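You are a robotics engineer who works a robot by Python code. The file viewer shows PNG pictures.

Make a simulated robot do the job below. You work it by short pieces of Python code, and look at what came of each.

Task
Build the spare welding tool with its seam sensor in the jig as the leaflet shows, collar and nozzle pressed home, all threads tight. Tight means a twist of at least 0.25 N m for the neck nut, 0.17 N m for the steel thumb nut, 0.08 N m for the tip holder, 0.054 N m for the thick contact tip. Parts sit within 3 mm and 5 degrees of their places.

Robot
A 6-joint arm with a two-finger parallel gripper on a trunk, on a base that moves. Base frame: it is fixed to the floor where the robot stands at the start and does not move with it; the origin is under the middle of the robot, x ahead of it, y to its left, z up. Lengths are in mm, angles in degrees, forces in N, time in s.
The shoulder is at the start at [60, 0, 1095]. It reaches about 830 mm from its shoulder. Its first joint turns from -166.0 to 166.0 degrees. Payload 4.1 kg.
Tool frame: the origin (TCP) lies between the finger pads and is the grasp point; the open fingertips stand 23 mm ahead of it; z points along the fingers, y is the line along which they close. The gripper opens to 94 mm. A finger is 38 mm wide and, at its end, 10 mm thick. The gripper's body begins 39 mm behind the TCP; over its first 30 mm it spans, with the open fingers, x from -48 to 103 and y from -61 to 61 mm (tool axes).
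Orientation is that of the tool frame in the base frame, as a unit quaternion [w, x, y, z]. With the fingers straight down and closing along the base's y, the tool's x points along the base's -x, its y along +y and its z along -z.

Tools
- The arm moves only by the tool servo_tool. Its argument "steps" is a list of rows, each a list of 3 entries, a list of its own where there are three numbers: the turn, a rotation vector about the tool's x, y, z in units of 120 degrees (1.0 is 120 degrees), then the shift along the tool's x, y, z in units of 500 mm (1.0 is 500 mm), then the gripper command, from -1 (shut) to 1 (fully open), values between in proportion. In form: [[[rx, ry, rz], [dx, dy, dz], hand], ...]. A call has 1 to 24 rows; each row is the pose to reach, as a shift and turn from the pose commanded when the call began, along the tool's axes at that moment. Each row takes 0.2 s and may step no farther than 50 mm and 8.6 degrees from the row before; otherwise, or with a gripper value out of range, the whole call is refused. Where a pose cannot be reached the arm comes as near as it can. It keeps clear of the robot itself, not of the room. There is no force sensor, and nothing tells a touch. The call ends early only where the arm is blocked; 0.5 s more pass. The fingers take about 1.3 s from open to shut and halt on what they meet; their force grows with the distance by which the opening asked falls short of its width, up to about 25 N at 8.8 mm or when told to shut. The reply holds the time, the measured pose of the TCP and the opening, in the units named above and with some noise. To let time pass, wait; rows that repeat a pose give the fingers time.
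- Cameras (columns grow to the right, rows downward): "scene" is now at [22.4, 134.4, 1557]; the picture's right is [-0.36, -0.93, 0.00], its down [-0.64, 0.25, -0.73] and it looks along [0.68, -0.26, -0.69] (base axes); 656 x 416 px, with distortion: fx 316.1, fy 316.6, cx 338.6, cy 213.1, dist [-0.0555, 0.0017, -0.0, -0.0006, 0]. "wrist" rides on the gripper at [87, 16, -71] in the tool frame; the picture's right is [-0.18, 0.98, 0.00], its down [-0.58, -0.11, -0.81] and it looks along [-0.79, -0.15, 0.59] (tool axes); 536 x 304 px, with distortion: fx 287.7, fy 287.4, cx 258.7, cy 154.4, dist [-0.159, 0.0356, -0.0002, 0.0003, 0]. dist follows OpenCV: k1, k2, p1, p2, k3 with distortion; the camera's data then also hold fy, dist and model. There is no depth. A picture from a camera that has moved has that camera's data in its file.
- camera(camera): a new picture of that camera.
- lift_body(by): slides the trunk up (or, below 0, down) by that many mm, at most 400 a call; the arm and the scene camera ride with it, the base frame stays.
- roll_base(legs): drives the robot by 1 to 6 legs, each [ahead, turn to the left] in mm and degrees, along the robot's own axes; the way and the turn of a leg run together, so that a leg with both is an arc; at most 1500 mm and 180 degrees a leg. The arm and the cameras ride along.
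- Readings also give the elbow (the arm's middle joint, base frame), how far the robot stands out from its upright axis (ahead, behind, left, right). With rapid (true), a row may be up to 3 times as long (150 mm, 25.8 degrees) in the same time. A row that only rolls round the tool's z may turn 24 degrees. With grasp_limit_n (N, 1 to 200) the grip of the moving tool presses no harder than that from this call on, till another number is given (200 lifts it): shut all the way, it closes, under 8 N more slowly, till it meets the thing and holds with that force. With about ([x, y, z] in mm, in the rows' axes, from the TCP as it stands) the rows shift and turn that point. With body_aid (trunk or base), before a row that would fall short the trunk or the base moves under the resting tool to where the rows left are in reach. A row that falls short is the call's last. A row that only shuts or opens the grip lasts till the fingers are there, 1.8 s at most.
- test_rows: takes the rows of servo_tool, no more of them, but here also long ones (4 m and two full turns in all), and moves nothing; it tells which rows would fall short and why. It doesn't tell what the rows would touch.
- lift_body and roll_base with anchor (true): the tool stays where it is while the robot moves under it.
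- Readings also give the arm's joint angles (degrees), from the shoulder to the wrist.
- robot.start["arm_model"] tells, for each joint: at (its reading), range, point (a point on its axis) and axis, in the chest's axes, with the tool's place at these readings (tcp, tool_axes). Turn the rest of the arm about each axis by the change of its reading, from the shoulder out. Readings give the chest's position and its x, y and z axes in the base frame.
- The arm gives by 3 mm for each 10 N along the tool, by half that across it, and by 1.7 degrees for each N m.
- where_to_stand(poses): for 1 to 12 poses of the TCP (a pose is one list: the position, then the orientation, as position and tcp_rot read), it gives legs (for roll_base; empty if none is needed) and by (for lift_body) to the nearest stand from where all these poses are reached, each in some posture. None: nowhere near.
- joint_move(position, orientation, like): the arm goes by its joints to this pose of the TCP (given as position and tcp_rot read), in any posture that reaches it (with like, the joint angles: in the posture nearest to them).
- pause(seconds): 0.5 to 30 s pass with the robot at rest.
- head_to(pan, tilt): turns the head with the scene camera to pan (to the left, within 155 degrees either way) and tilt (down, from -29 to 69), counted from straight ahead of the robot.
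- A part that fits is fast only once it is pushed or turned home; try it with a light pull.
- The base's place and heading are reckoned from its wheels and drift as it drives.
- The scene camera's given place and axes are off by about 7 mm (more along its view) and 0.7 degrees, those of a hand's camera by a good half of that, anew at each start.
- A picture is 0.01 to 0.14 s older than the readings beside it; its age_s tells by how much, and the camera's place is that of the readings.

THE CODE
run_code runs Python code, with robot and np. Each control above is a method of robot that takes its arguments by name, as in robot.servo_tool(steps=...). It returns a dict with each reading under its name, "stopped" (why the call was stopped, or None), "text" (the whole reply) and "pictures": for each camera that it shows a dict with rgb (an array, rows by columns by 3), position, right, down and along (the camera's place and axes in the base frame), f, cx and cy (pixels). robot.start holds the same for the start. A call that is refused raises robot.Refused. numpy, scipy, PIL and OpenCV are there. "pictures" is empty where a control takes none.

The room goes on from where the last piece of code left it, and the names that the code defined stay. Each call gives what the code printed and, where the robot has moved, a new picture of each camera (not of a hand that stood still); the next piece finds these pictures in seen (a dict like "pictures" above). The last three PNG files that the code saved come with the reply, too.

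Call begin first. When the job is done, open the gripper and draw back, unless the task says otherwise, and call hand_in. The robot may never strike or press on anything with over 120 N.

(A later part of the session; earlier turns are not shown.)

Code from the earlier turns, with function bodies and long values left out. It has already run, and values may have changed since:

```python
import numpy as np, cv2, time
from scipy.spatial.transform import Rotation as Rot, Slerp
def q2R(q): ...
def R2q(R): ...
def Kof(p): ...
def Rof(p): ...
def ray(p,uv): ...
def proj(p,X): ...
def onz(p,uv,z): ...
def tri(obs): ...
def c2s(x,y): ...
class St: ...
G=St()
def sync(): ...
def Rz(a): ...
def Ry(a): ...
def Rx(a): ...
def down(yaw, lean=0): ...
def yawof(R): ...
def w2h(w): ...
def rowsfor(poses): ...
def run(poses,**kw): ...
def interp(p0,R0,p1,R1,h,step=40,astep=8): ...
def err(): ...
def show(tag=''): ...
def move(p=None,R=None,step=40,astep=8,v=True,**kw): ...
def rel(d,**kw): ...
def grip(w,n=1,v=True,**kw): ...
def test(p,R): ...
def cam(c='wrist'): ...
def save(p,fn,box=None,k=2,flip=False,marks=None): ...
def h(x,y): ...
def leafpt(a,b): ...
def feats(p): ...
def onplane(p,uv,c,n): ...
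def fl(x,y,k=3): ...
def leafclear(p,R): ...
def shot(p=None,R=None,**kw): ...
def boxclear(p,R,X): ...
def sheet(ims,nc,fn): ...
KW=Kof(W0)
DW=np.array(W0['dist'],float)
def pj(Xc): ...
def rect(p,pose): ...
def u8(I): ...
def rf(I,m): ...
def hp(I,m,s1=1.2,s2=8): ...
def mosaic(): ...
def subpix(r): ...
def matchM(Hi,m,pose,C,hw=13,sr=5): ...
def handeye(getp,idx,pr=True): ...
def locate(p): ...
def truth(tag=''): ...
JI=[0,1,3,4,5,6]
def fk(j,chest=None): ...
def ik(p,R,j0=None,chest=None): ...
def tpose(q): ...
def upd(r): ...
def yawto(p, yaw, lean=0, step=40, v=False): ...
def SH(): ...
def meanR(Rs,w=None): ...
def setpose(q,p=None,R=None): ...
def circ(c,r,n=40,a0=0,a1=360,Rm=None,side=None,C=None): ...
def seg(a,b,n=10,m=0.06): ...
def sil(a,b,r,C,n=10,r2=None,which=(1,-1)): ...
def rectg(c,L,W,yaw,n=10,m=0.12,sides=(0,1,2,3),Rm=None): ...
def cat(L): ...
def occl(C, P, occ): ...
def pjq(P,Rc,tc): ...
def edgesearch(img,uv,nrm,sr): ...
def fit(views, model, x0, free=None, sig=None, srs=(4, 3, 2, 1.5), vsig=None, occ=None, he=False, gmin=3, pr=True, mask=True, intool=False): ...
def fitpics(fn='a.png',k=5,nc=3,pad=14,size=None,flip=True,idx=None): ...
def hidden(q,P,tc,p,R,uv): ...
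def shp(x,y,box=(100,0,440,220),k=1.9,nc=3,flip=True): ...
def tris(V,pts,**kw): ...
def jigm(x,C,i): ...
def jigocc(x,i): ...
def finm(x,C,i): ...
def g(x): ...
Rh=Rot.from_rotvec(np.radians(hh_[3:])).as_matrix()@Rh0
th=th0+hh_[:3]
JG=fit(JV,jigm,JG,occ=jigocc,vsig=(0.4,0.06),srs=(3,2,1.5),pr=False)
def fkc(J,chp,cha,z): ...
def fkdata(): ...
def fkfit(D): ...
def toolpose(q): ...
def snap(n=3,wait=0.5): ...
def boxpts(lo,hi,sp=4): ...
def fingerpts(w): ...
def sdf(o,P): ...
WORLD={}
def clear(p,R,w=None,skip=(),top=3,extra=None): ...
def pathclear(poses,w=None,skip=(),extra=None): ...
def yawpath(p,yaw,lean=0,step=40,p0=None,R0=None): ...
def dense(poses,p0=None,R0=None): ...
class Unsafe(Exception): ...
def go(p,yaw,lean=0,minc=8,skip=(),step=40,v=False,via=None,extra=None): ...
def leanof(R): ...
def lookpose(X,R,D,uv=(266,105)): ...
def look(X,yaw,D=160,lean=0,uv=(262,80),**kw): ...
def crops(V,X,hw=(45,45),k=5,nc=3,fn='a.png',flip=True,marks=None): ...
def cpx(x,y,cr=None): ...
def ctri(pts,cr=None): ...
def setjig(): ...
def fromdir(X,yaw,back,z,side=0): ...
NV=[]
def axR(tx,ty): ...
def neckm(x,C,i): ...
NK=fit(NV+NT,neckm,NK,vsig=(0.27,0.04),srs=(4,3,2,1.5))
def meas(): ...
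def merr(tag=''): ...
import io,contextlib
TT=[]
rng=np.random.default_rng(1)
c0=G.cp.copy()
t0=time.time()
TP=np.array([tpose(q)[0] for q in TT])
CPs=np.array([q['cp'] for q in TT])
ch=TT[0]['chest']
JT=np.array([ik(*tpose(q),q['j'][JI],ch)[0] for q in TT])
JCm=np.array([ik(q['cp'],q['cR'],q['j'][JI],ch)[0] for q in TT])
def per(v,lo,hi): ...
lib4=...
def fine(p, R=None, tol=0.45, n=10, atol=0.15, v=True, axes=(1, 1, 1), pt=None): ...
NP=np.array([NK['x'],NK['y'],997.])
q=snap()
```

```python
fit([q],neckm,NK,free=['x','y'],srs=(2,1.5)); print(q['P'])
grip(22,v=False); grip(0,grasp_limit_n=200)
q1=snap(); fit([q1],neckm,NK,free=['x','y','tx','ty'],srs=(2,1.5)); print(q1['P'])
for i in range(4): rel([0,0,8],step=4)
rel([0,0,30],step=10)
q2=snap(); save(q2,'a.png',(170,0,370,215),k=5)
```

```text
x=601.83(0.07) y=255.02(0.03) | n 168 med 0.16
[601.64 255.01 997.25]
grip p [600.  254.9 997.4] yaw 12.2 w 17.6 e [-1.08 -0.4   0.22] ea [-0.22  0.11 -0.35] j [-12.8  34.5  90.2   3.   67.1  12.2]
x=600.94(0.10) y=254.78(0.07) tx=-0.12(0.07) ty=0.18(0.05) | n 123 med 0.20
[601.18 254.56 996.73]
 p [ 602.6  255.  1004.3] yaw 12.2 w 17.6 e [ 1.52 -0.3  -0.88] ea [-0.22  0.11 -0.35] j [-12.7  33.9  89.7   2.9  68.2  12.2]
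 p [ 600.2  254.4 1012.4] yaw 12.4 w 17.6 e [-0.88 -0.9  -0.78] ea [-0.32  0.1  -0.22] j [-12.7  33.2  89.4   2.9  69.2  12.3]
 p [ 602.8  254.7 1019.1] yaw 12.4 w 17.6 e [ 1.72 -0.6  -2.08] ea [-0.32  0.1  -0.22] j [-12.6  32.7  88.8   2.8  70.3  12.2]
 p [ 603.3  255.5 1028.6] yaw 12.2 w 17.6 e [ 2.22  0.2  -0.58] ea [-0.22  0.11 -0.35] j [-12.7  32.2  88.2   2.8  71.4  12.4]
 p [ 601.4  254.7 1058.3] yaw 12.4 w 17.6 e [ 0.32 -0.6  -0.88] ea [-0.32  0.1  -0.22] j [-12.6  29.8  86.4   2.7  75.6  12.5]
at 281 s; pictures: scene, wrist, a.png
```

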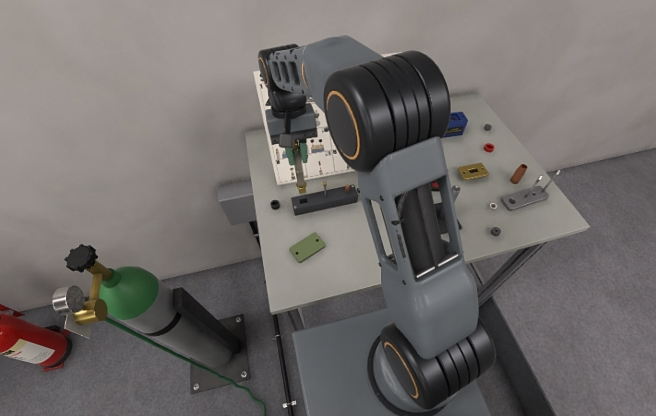

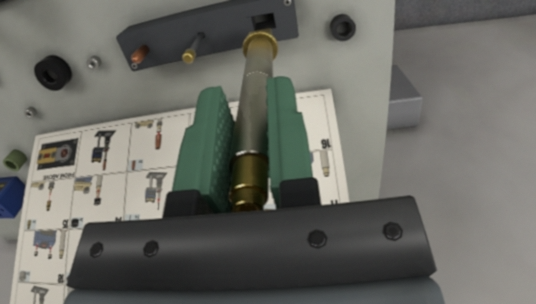

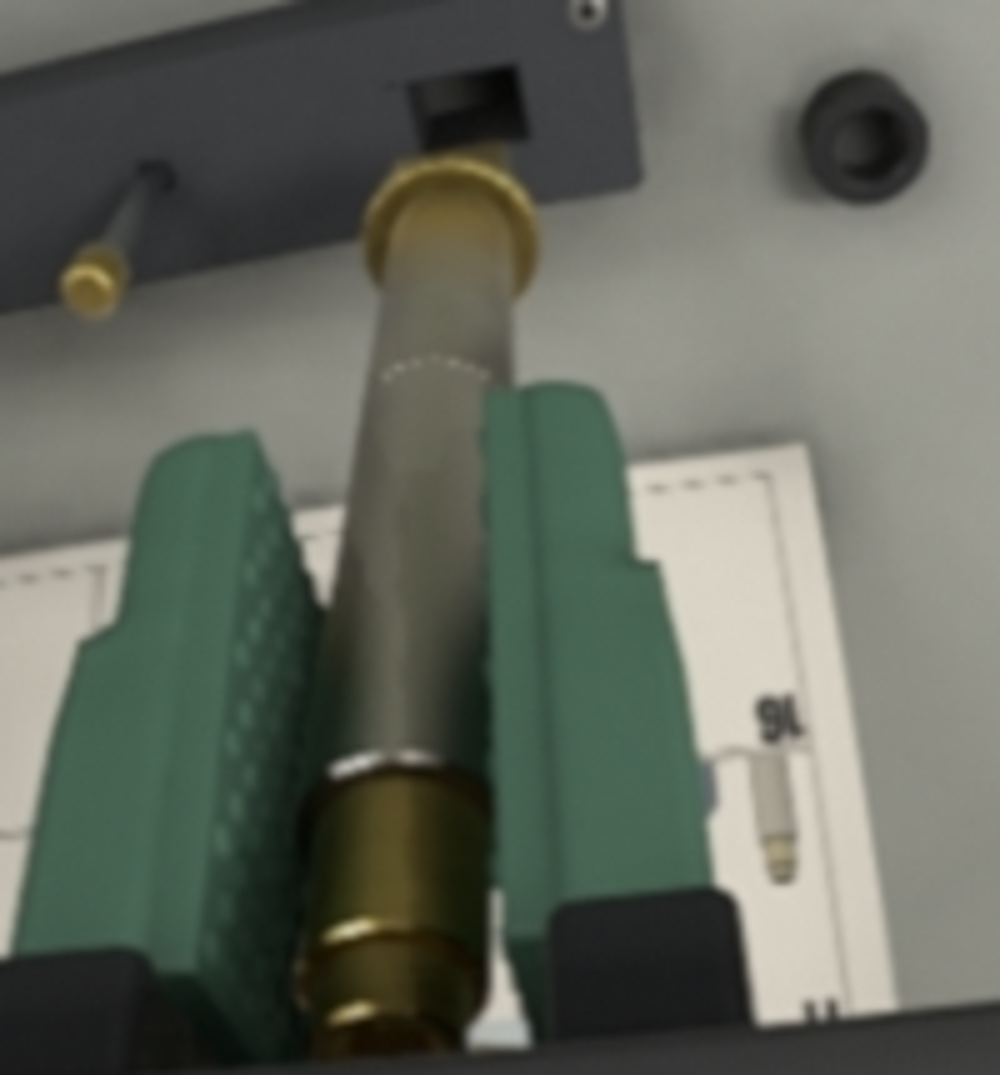

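```python
rel([0,0,-12],step=6); q3=snap()
def rackm(x,C,i):
    Q=Rz(x['a']); o=np.array([x['x'],x['y'],x['z']]); c=o+Q@[0,x['cv'],0]
    return cat([rectg(o,x['sw'],x['sl'],x['a'],8,0.15),seg(c+Q@[x['W']/2,-x['L']/2,0],c+Q@[x['W']/2,x['L']/2,0],40),seg(c+Q@[-x['W']/2,x['L']/2,0],c+Q@[x['W']/2,x['L']/2,0],10),seg(c+Q@[-x['W']/2,-x['L']/2,0],c+Q@[-x['W']/2,x['L']/2,0],40)])
RK=dict(x=NK['x'],y=NK['y'],z=881,a=12.8,sw=12,sl=18,cv=-60,W=40,L=165)
RK=fit([q2,q3,q]+NV,rackm,RK,vsig=(0.27,0.04),occ=lambda x,i:[('c',NK['x'],NK['y'],13.5,[925,913,875,875,875,875][i],1100),('c',615,195,5,875,940),('c',629,136,6,875,905)],srs=(5,4,3,2,1.5)); fitpics(k=3,nc=2)
del WORLD['neck']
go([520,200,1200],12.8,-12); go([480,200,1340],12.8,-12)
r=upd(robot.head_to(pan=-12,tilt=40))
ims=[]
for yaw in (0,45,90):
    go(None if 0 else G.cp,yaw,-12); upd(robot.pause(seconds=0.5)); hs=cam('scene'); hs['rgb']=np.mean([cam('scene')['rgb'] for _ in range(4)],0).astype(np.uint8)
    c=proj(hs,G.p+[0,0,-115])[0]; ims.append(save(hs,None,(c[0]-25,c[1]-30,c[0]+25,c[1]+30),k=10)); print(np.linalg.norm(G.p+[0,0,-115]-hs['position']),G.p+[0,0,-115]-hs['position'])
sheet(ims,3,'b.png')
```

```text
p [ 603.3  254.8 1044.7] yaw 12.4 w 17.6 e [ 2.22 -0.5  -2.48] ea [-0.32  0.1  -0.22] j [-12.6  30.8  87.    2.8  74.   12.4]
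x=602.15(0.24) y=254.69(0.22) z=879.08(0.36) a=13.42(0.07) sw=14.93(0.39) sl=20.36(0.23) cv=-59.60(13.42) W=40.13(0.13) L=165.33(26.83) | n 350 med 0.06
view corr [[-0.01  0.03 -0.01  0.    0.   -0.  ]
 [ 0.06  0.03  0.06  0.   -0.01  0.01]
 [-0.06 -0.03 -0.02 -0.    0.   -0.  ]
 [-0.09  0.02 -0.15  0.    0.01 -0.  ]
 [ 0.11  0.02  0.01  0.   -0.   -0.  ]
 [-0.01 -0.07  0.11 -0.   -0.   -0.  ]]
Traceback (most recent call last):
  File "code36", line 9, in <module>
    go([520,200,1200],12.8,-12); go([480,200,1340],12.8,-12)
                                 ~~^^^^^^^^^^^^^^^^^^^^^^^^^
Unsafe: reach [-13.27   2.4   75.19   3.07 114.02  14.59] 1.4950831031643962e-13
at 284 s; pictures: scene, wrist, a.png
```

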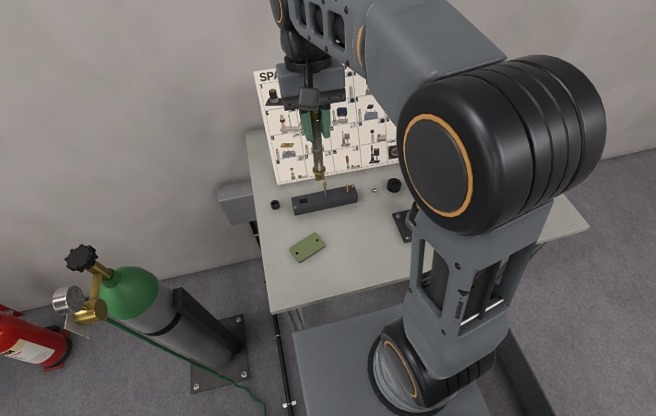

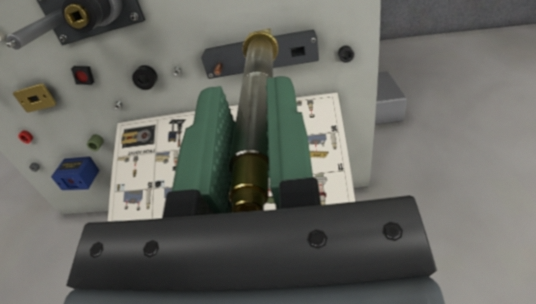

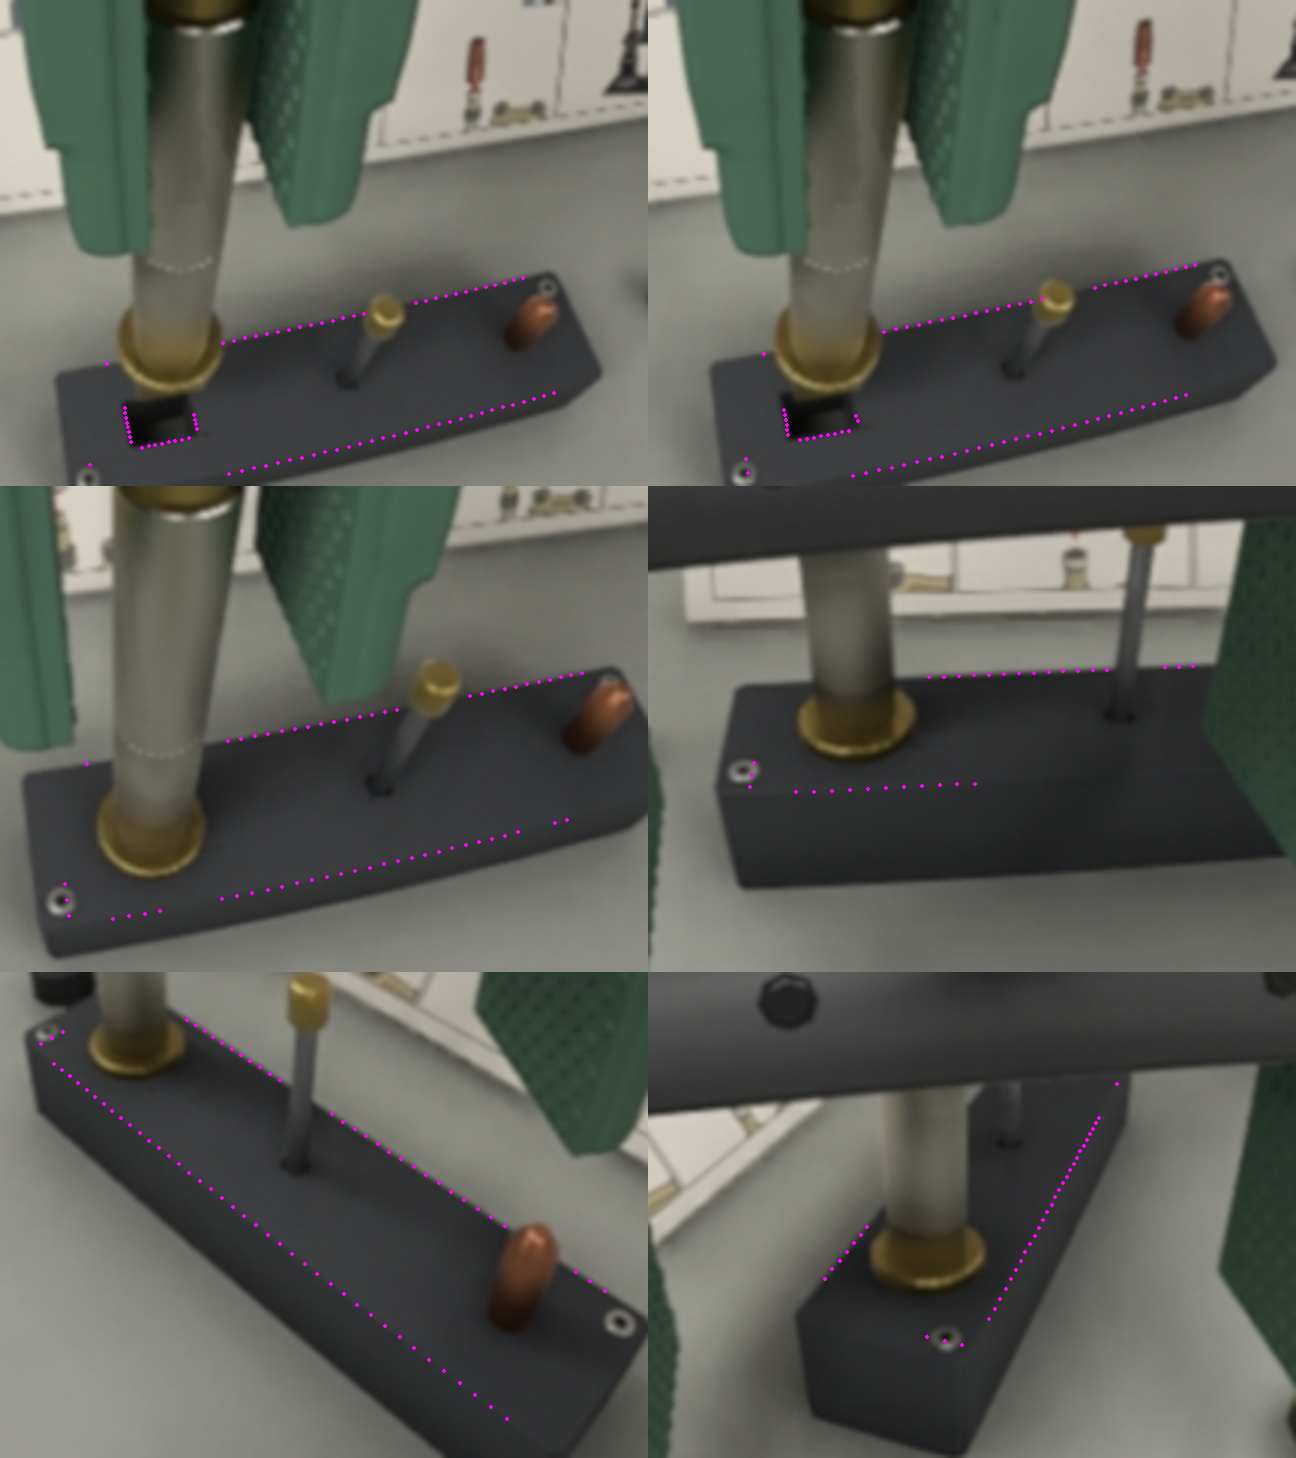

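```python
go([470,170,1270],12.8,-12)
r=upd(robot.head_to(pan=-12,tilt=45))
ims=[];SV=[]
for yaw in (-20,20,60,100):
    go(G.cp,yaw,-12); q=snap(); hs=cam('scene'); hs['rgb']=np.mean([cam('scene')['rgb'] for _ in range(4)],0).astype(np.uint8); hs['P']=q['P'];hs['Rt']=q['Rt']; SV.append(hs)
    c=proj(hs,G.p+[0,0,-115])[0]; ims.append(save(hs,None,(c[0]-22,c[1]-25,c[0]+22,c[1]+25),k=10)); print(np.linalg.norm(G.p+[0,0,-115]-hs['position']),G.p+[0,0,-115]-hs['position'])
sheet(ims,4,'b.png')
go([470,120,1050],12.8,-12); q4=snap(6); save(q4,'a.png',(225,10,295,80),k=12)
```

```text
534.8407706972234 [ 353.8   -8.9 -401. ]
534.9296028450848 [ 354.6   -9.4 -400.4]
533.8237724193257 [ 353.7  -10.2 -399.7]
534.359457668712 [ 354.7  -11.3 -399.5]
at 297 s; pictures: scene, wrist, b.png, a.png
```

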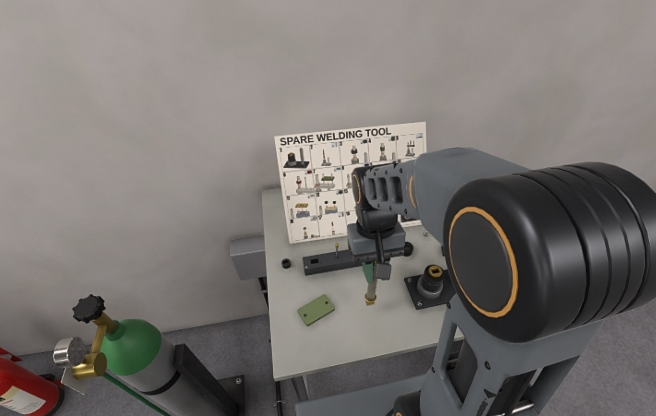

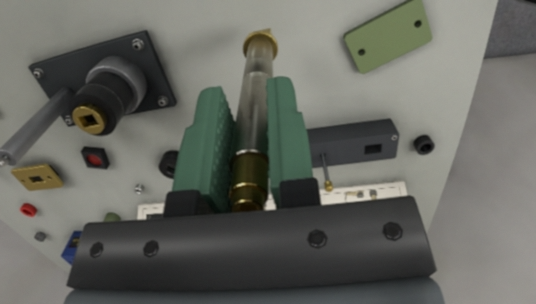

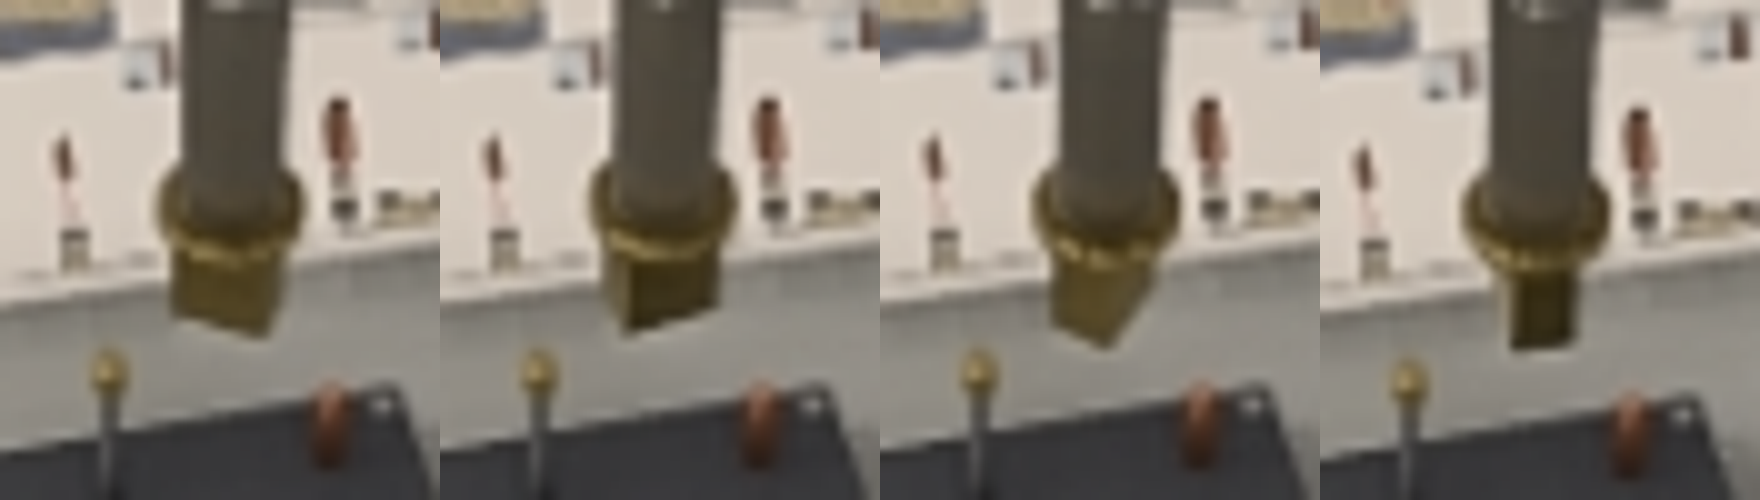

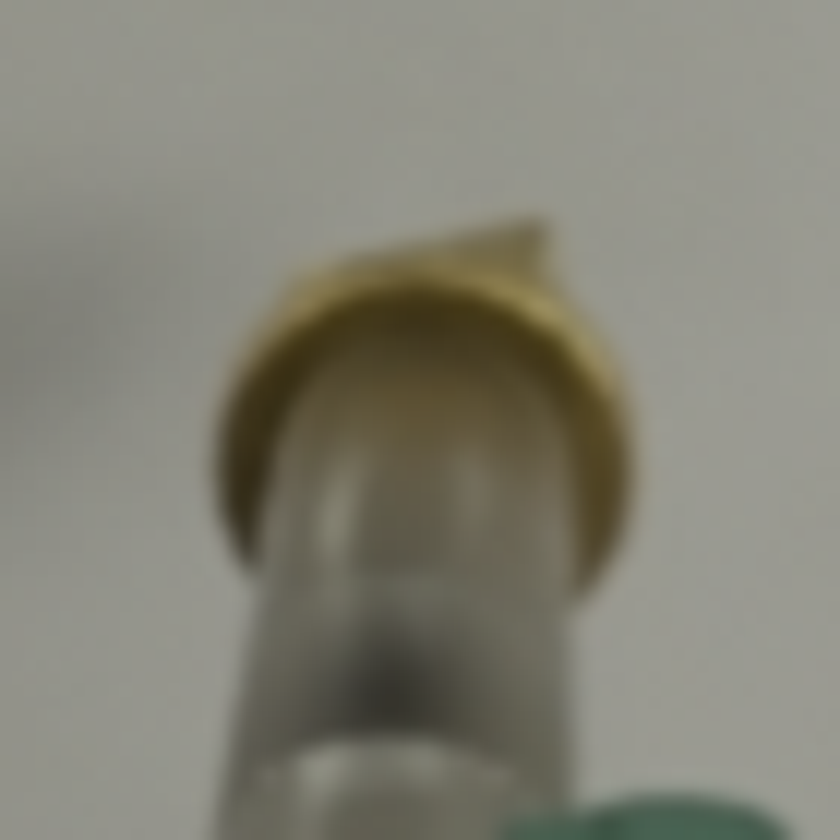

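```python
RN0=down(13.43,-12).T@Rz(13.43)   # neck axes (x across the key, z up) in tool axes
def neckpose(x):
    A=RN0@axR(x['tx'],x['ty']); o=RN0@np.array([x['x'],x['y'],x['z']]); return o,A
def nkh(x,C,i,plug=True):
    o,A=neckpose(x); P=lambda h:o+A[:,2]*h; n=NK; B=A@Rz(x['a'])
    L=[sil(P(-10),P(n['hs']+5),n['r2'],C,6),sil(P(n['hs']-2),P(-132),n['r3'],C,50),circ(P(n['hs']),n['r2']+.1,10,Rm=A,side=(-60,60),C=C),circ(P(n['h2']),n['r1']+.1,8,Rm=A,side=(-60,60),C=C),
      circ(P(n['hf']),n['rf'],12,Rm=A,side=(80,125),C=C),circ(P(n['hf']),n['rf'],12,Rm=A,side=(-125,-80),C=C),circ(P(x['hb']),n['rf'],8,Rm=A,side=(50,75),C=C),circ(P(x['hb']),n['rf'],8,Rm=A,side=(-75,-50),C=C)]
    if plug: L.append(seg(P(x['hp'])+B@[-x['pw']/2,-x['pl']/2*.3,0],P(x['hp'])+B@[-x['pw']/2,x['pl']/2,0],12))
    return cat(L)
NH=dict(x=0,y=0,z=31,tx=0,ty=0,a=0,hp=-174,pw=11.4,pl=17.4,hb=-148)
NH=fit([q4],nkh,NH,free=['x','y','z','tx','ty','a','hp','hb'],sig=dict(z=0.4,y=0.2,hb=1),intool=True,srs=(3,2,1.5)); fitpics(k=6,flip=False)
def scenefit(views,model,x0,**kw):
    global KW,DW,Rh,th
    sv=(KW,DW,Rh,th); KW,DW,Rh,th=Kof(views[0]),np.array(views[0]['dist'],float),np.eye(3),np.zeros(3)
    try:
        V=[]
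        for v in views: u=dict(v); u['P']=np.array(v['position']); u['Rt']=Rof(v); u['f32']=v['rgb'].astype(np.float32); V.append(u)
        x=fit(V,model,x0,mask=False,**kw); fitpics('b.png',k=10,nc=4,flip=False,pad=8)
    finally: KW,DW,Rh,th=sv
    return x
def plugs(x,C,i):
    o,A=neckpose(NH); o=SV[i]['P']+SV[i]['Rt']@o+[0,x['dy%d'%i],x['dz%d'%i]]; A=SV[i]['Rt']@A; P=lambda h:o+A[:,2]*h; B=A@Rz(x['a'])
    L=[sil(P(-105),P(-132),9,C,8),circ(P(-145),13,6,Rm=A,side=(70,120),C=C),circ(P(-145),13,6,Rm=A,side=(-120,-70),C=C)]
    V=[P(x['hp'])+B@[sx*x['pw']/2,sy*x['pl']/2,0] for sx,sy in[(1,1),(-1,1),(-1,-1),(1,-1)]]
    fr=[np.cross(V[(k+1)%4]-V[k],A[:,2])@(C-V[k])>0 for k in range(4)]
    if not hasattr(G,'fr'): G.fr={}
    fr=G.fr.setdefault(i,fr)
    for k in range(4):
        if fr[k]: L.append(seg(V[k],V[(k+1)%4],6,0.2))
        if fr[k]!=fr[k-1]: L.append(seg(V[k]+A[:,2]*2,V[k]+A[:,2]*12,5))
    return cat(L)
x0=dict(a=NH['a'],hp=NH['hp'],pw=11.4,pl=17.4); 
for i in range(4): x0['dy%d'%i]=-3; x0['dz%d'%i]=0
xs=scenefit(SV,plugs,x0,srs=(4,3,2,1.5))
```

```text
x=-0.35(0.33) y=0.22(0.14) z=30.64(0.32) tx=-1.13(0.17) ty=0.34(0.07) a=2.94(2.21) hp=-180.66(1.44) hb=-147.54(0.94) | n 128 med 0.10
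a=14.34(9.70) hp=-196.61(1.04) pw=4.62(0.88) pl=4.99(1.17) dy0=1.03(0.25) dz0=7.88(0.87) dy1=-0.39(0.22) dz1=6.00(0.85) dy2=-1.71(0.24) dz2=7.50(0.84) dy3=-2.14(0.22) dz3=9.87(0.82) | n 165 med 0.24
at 297 s; pictures: a.png, b.png
```

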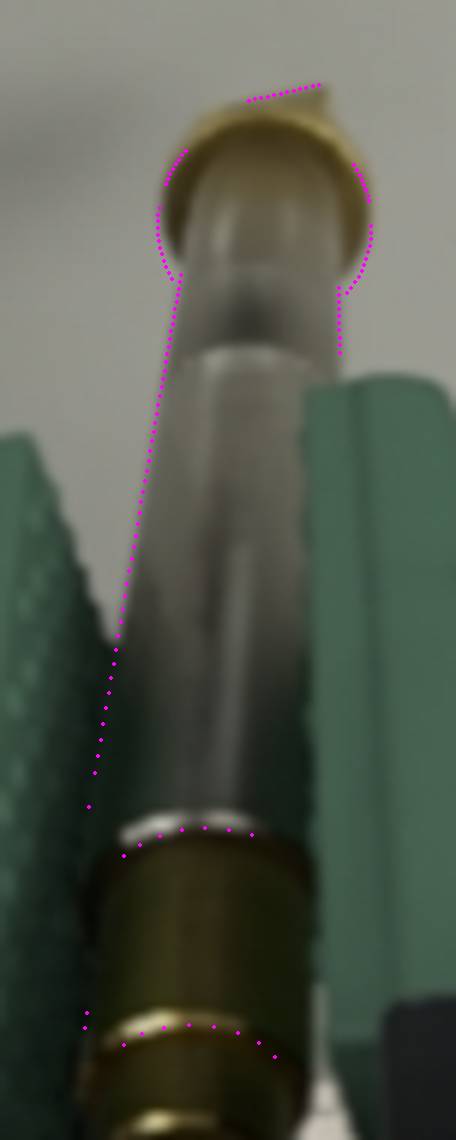

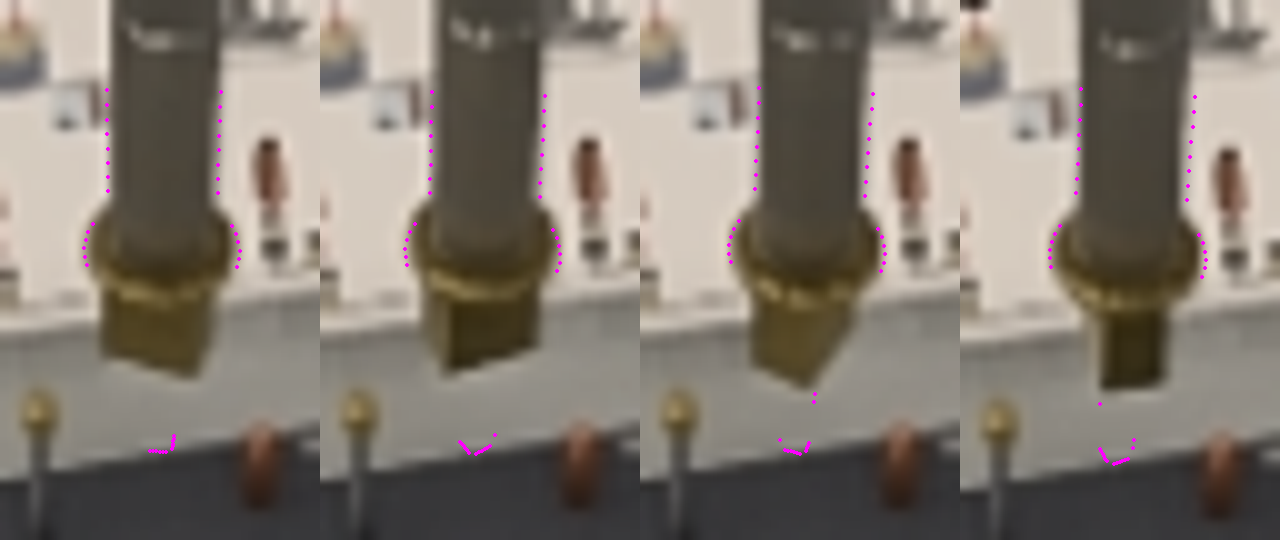

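```python
x0=dict(a=0,hp=-173,pw=11.4,pl=17.4)
for i in range(4): x0['dy%d'%i]=xs['dy%d'%i]; x0['dz%d'%i]=8
G.fr={}; xs=scenefit(SV,plugs,x0,srs=(2.5,2,1.5,1.2))
ims=[]
for qq in [q1,q2,q3,q4]:
    x=fit([qq],lambda x,C,i:nkh(x,C,i,False),NH,free=['x','y','z','tx','ty'],sig=dict(z=0.3,y=0.3),intool=True,srs=(3,2,1.5)); o,A=neckpose(x); print('  flange',RN0.T@(o+A[:,2]*-145))
    ims.append(save(qq,None,(225,20,295,220),k=5))
sheet(ims,4,'a.png')
```

```text
a=1.30(1.86) hp=-169.02(0.75) pw=11.59(0.44) pl=16.92(0.38) dy0=1.35(0.18) dz0=7.90(0.79) dy1=-0.29(0.18) dz1=7.60(0.79) dy2=-1.86(0.18) dz2=7.06(0.79) dy3=-1.97(0.23) dz3=9.50(0.81) | n 195 med 0.15
x=0.27(0.27) y=0.06(0.12) z=30.76(0.26) tx=-0.12(0.11) ty=0.12(0.05) | n 120 med 0.19
  flange [   0.56   -0.23 -114.24]
x=-0.19(0.29) y=0.19(0.15) z=30.73(0.28) tx=-1.33(0.14) ty=0.43(0.08) | n 108 med 0.20
  flange [   3.18   -0.9  -114.23]
x=0.39(0.28) y=0.24(0.14) z=30.43(0.26) tx=0.09(0.11) ty=0.14(0.07) | n 120 med 0.19
  flange [   0.16   -0.13 -114.57]
x=-0.32(0.28) y=0.30(0.14) z=30.60(0.27) tx=-1.13(0.13) ty=0.39(0.07) | n 116 med 0.09
  flange [   2.54   -0.67 -114.37]
at 297 s; pictures: b.png, a.png
```

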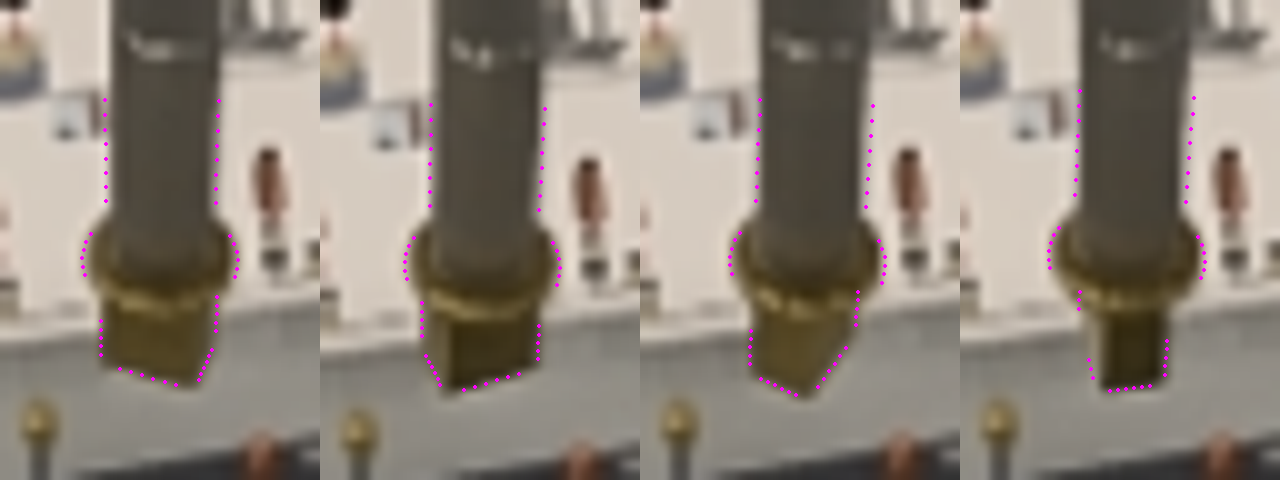

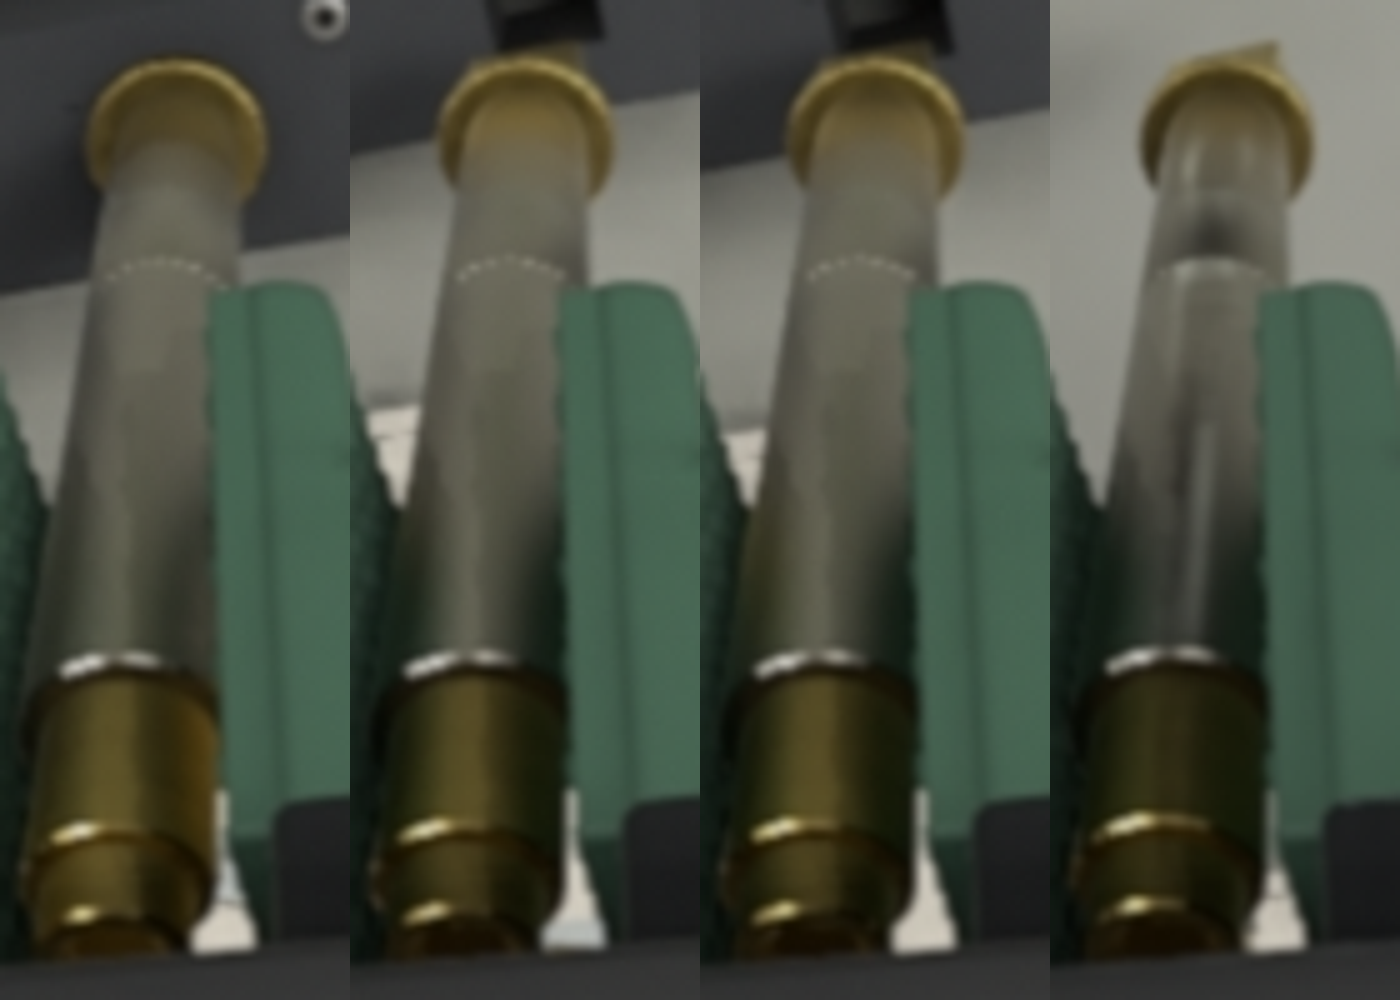

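```python
NH.update(x=0.25,y=0.0,z=30.6,tx=0,ty=0.13,a=1.0,hp=-169.7)
oN,AN=neckpose(NH); PLUG=oN+AN[:,2]*NH['hp']; RNt=Rz(13.43)@(AN@Rz(NH['a'])).T; print(PLUG,yawof(RNt),leanof(RNt))
JC=np.array([JG['x'],JG['y'],JG['z']])
go([470,120,1120],12.4,-12); go(JC+[0,0,40]-RNt@PLUG,12.4,-12); move(None,RNt,v=False)
fine(JC+[0,0,40],RNt,pt=PLUG,tol=1)
rel([0,0,-32],step=10,v=False)
fine(JC+[0,0,8],RNt,pt=PLUG)
def jigloc(q,occ=[],pr=True,sg=0.35):
    x=fit([q],jigm,JG,free=['x','y','z'],sig=dict(x=sg,y=sg,z=sg*.7),occ=lambda x,i:jigocc(x,i)+occ,srs=(2,1.5),pr=False)
    d=np.array([x[k]-JG[k] for k in 'xyz']); 
    if pr: print('jig seen off by',d,'n',sum(o[0].sum() for o in G.fit['obs']),list(np.round(list(G.fit['sd'].values()),2)))
    return d
def nocc(q): 
    b=q['P']+q['Rt']@PLUG; return [('c',b[0],b[1],14,b[2],b[2]+28),('c',b[0],b[1],10.5,b[2],b[2]+170)]
q=snap(); d=jigloc(q,nocc(q)); fitpics(k=5); print('plug rel. socket',q['P']+q['Rt']@PLUG-JC-d)
```

```text
[-29.16  -0.39 136.01] 12.429999999999998 -12.0000299928865
fine 10 e [ 2.08  1.31 -0.24] a [ 0.34 -0.43  0.24]
fine 10 e [-0.05 -1.49  0.72] a [-0.38 -0.01  0.01]
jig seen off by [0.04 0.29 0.  ] n 127 [np.float64(0.1), np.float64(0.07), np.float64(0.2)]
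plug rel. socket [-0.09 -1.75  8.69]
at 322 s; pictures: scene, wrist, a.png
```

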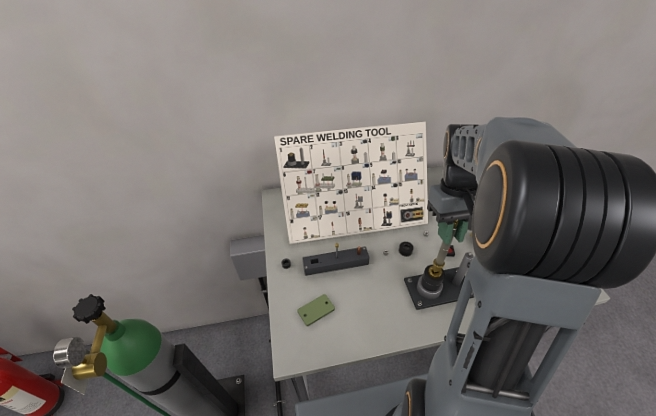

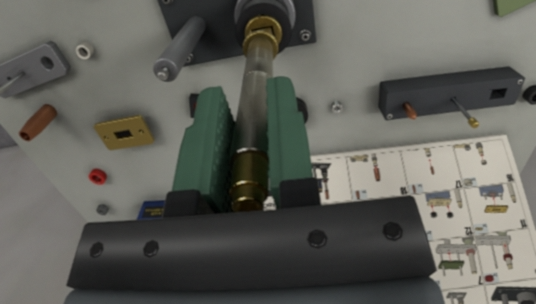

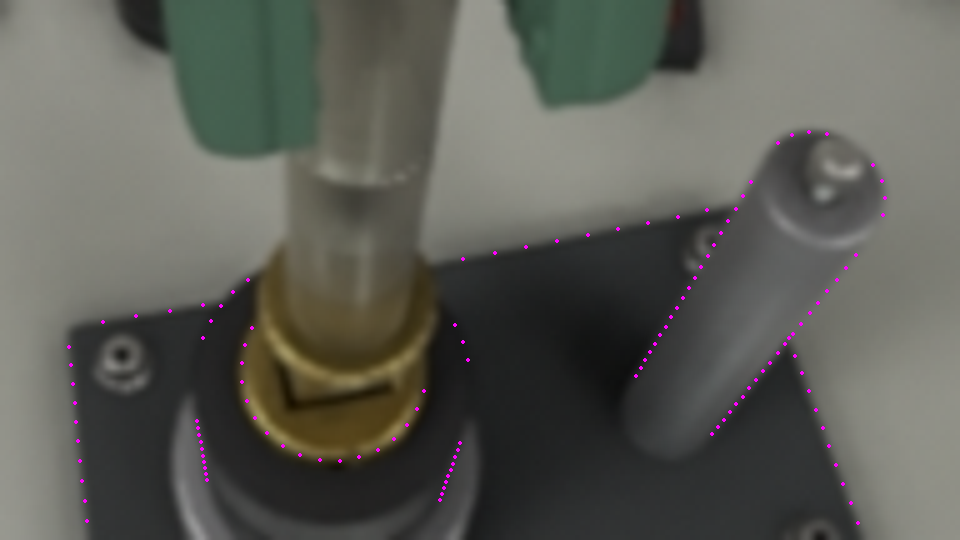

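```python
lib4=lib4.replace("atol=0.15","atol=0.5").replace("a=a*(np.abs(a)>atol*.6)","a=a*(np.abs(a)>atol)*(i<3)").replace("np.abs(a).max()<atol)","(np.abs(a).max()<atol or i>=3))"); exec(lib4); open('lib4.py','w').write(lib4)
for k in range(6):
    q=snap(2,wait=0.5); d=jigloc(q,nocc(q),pr=False); e=q['P']+q['Rt']@PLUG-JC-d; print('plug rel. socket',e,'d',d,Rot.from_matrix(q['Rt']@RNt.T).as_rotvec(degrees=True))
    if np.abs(e[:2]).max()<0.35 and abs(e[2]-3)<1: break
    c=np.array([0,0,3])-e; rel(c*(np.abs(c)>0.3),v=False)
ims=[save(q,None,(225,0,300,70),k=12,flip=True,marks=proj(q,np.r_[rectg(JC+d,17.9,11.9,JG['a'],6,0)[0]]))]; ims.append(save(q,None,(225,0,300,70),k=12,flip=True)); sheet(ims,2,'a.png')
```

```text
plug rel. socket [-0.1  -1.74  8.69] d [0.05 0.28 0.  ] [-0.38 -0.01  0.01]
plug rel. socket [-0.06 -0.41  2.93] d [0.18 0.24 0.05] [-0.37 -0.1   0.02]
plug rel. socket [-0.08  0.33  3.42] d [0.6  0.28 0.3 ] [-0.42 -0.16  0.01]
at 325 s; pictures: scene, wrist, a.png
```

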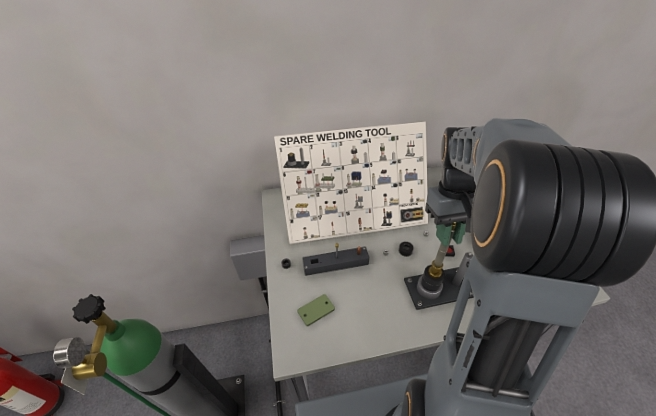

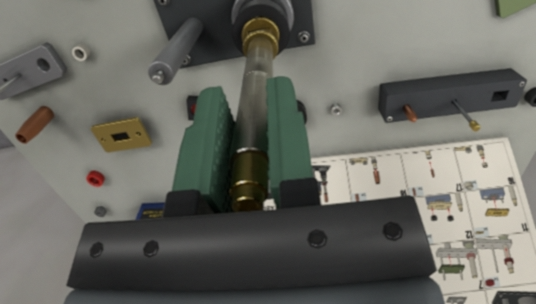

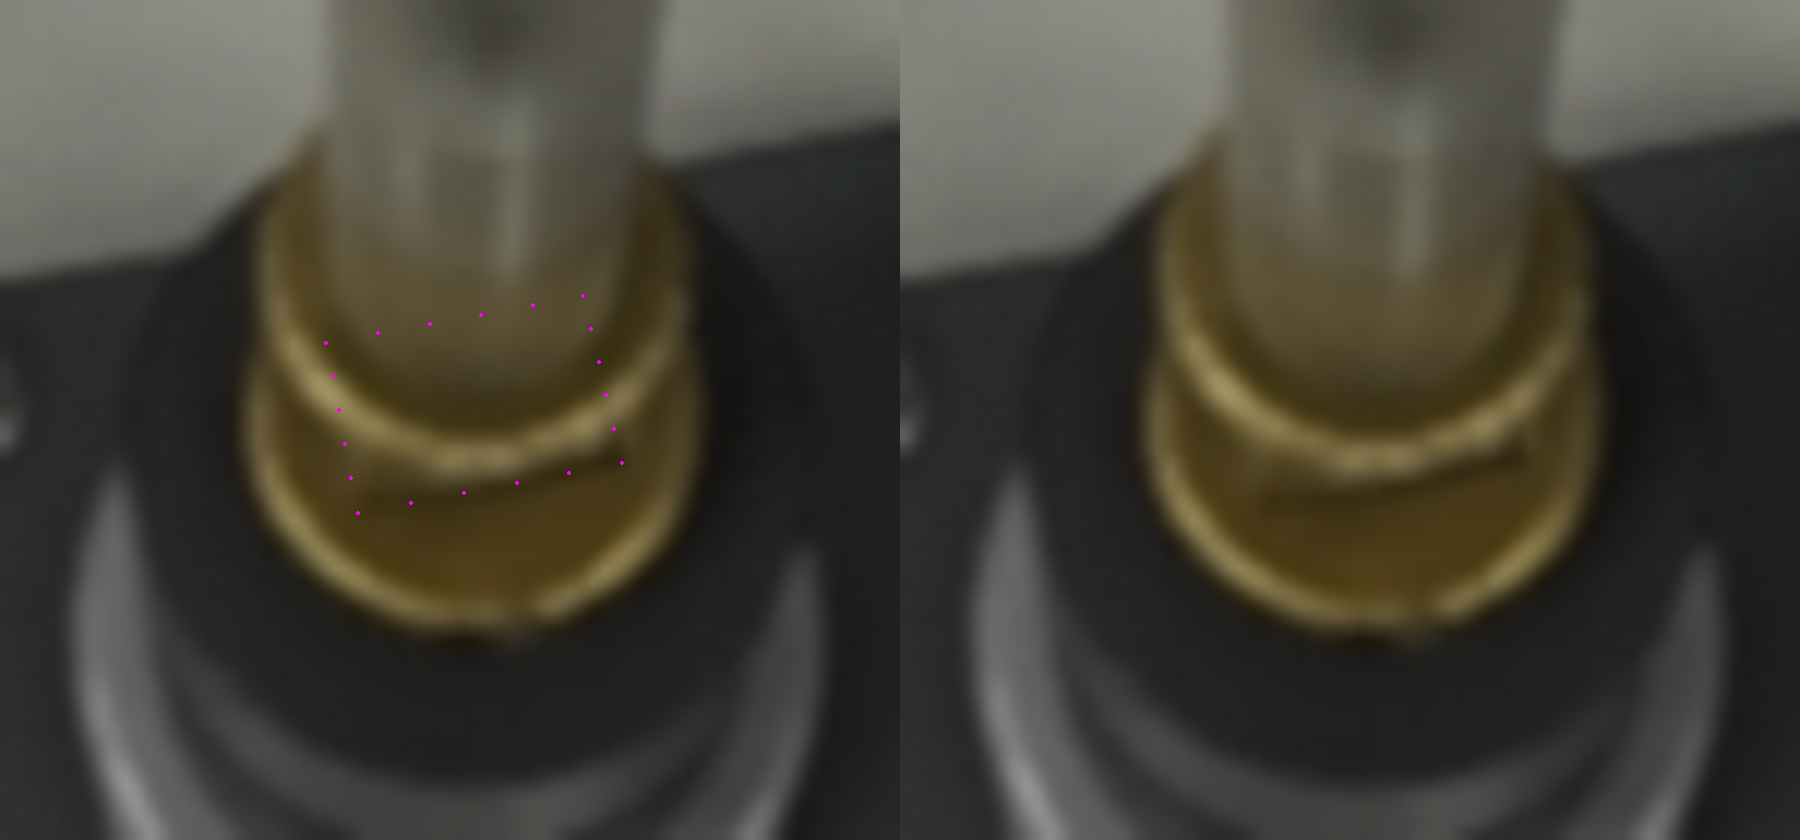

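```python
def descend(dist,est,step=1.0,lag=2.2,corr=0.6,dead=0.4,pr=True,lim=1.5):
    # est() gives the held part's place relative to its aim; stops when the hand lags in height
    e0=est(); z0=G.cp[2]-e0[2]; c0=G.cp.copy(); n=int(np.ceil(dist/step)); e=e0
    for k in range(n):
        c=-e[:2]*corr*(np.abs(e[:2])>dead); t=G.cp+[c[0],c[1],-dist/n]; t[:2]=np.clip(t[:2],c0[:2]-lim,c0[:2]+lim)
        move(t,v=False); e=est(); lg=e[2]-(G.cp[2]-z0)
        if pr: print('  e',e,'lag %.2f'%lg,'cmd',G.cp-c0,'w',G.w)
        if lg>lag: print('  lagging: stop'); return False
    return True
def estN():
    global q
    q=snap(1,wait=0); d=jigloc(q,nocc(q),pr=False); return q['P']+q['Rt']@PLUG-JC-d
ok=descend(9,estN)
q=snap(); save(q,'a.png',(215,0,310,80),k=10,flip=True)
```

```text
e [-0.1   0.34  3.45] lag 1.02 cmd [ 0.  0. -1.] w 17.6
  e [ 0.1  -0.23  2.14] lag 0.71 cmd [ 0.  0. -2.] w 17.6
  e [ 0.05 -0.31  2.22] lag 1.79 cmd [ 0.  0. -3.] w 17.6
  e [ 0.15 -0.33  1.87] lag 2.44 cmd [ 0.  0. -4.] w 17.6
  lagging: stop
at 327 s; pictures: scene, wrist, a.png
```

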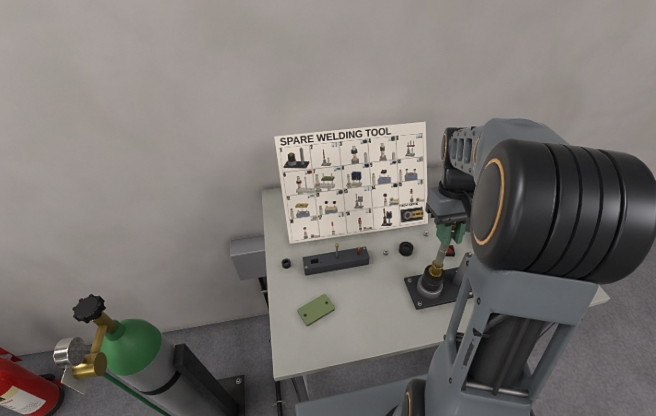

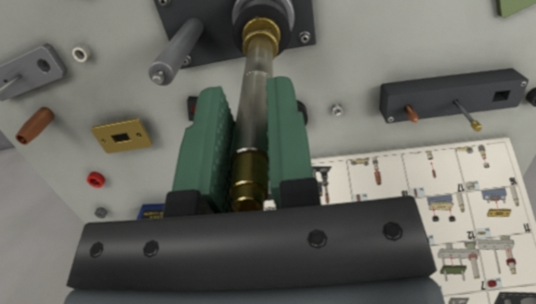

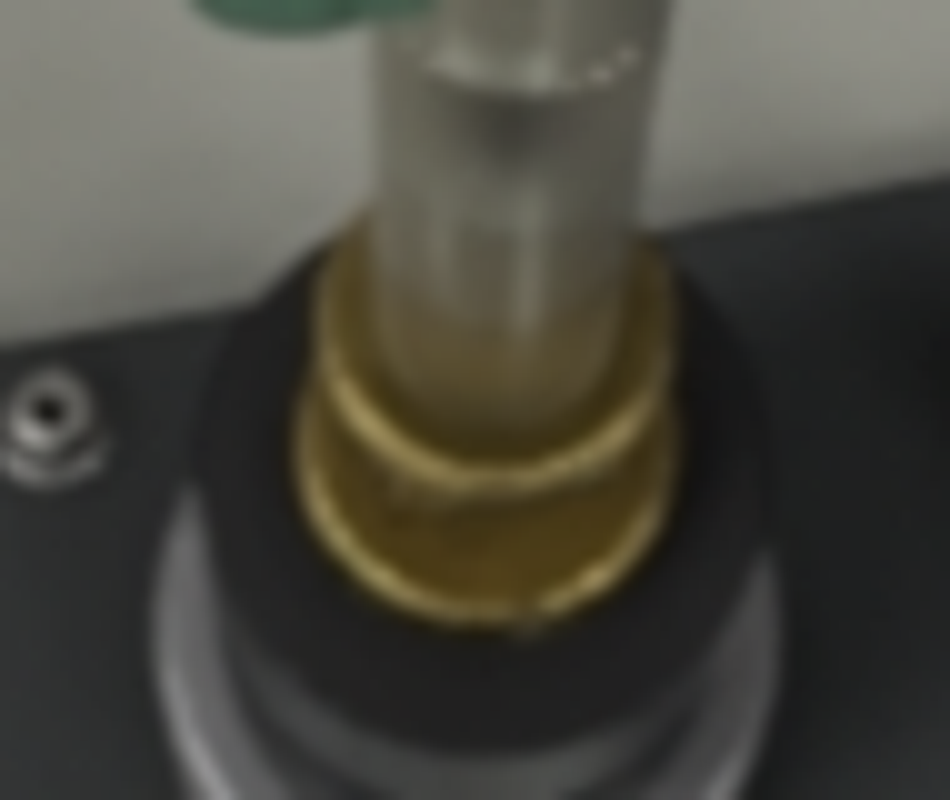

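```python
zoff=G.cp[2]-(1.87-2.44)
def rep(tag,est):
    e=est(); print(tag,'e',e,'lag %.2f'%(e[2]-(G.cp[2]-zoff)),'ang',Rot.from_matrix(q['Rt']@G.cR.T).as_rotvec(degrees=True),'w',G.w); return e
upd(robot.pause(seconds=0.5)); rep('wait',estN)
rel([0,0,-1],v=False); rep('-1',estN)
rel([0,0,-1],v=False); rep('-1',estN)
```

```text
wait e [ 0.34 -0.24  1.93] lag 2.50 ang [-0.22  0.01 -0.3 ] w 17.6
-1 e [ 0.28 -0.19  2.11] lag 3.68 ang [-0.23 -0.1  -0.3 ] w 17.6
-1 e [ 0.46 -0.28  2.  ] lag 4.57 ang [ 0.01 -0.23 -0.39] w 17.6
at 328 s; pictures: scene, wrist
```

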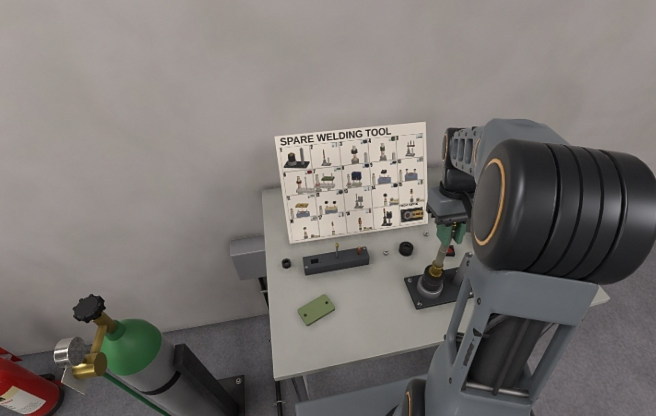

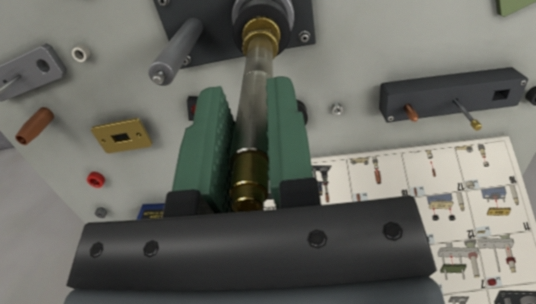

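```python
rel([0,0,3],v=False); rep('+3',estN); c0=G.cp.copy(); R0_=G.cR.copy(); U=Rz(13.43)[:,0]; Vv=Rz(13.43)[:,1]
for k,(a,b,yw) in enumerate([(1,0,0),(1.5,1,0),(1.5,-1,0),(2.5,0,0),(0,1.5,0),(0,-1.5,0),(-1.5,0,0),(0.5,0,2),(0.5,0,-2),(0.5,0,0)]):
    move(c0+a*U+b*Vv,Rz(yw)@R0_,v=False); e=rep('%s %s %s'%(a,b,yw),estN)
    if e[2]<1.2: break
```

```text
+3 e [ 0.25 -0.47 -0.05] lag -0.48 ang [-0.02 -0.1  -0.15] w 17.6
1 0 0 e [ 0.38 -0.46 -0.35] lag -0.78 ang [-0.    0.13 -0.18] w 17.6
at 329 s; pictures: scene, wrist
```

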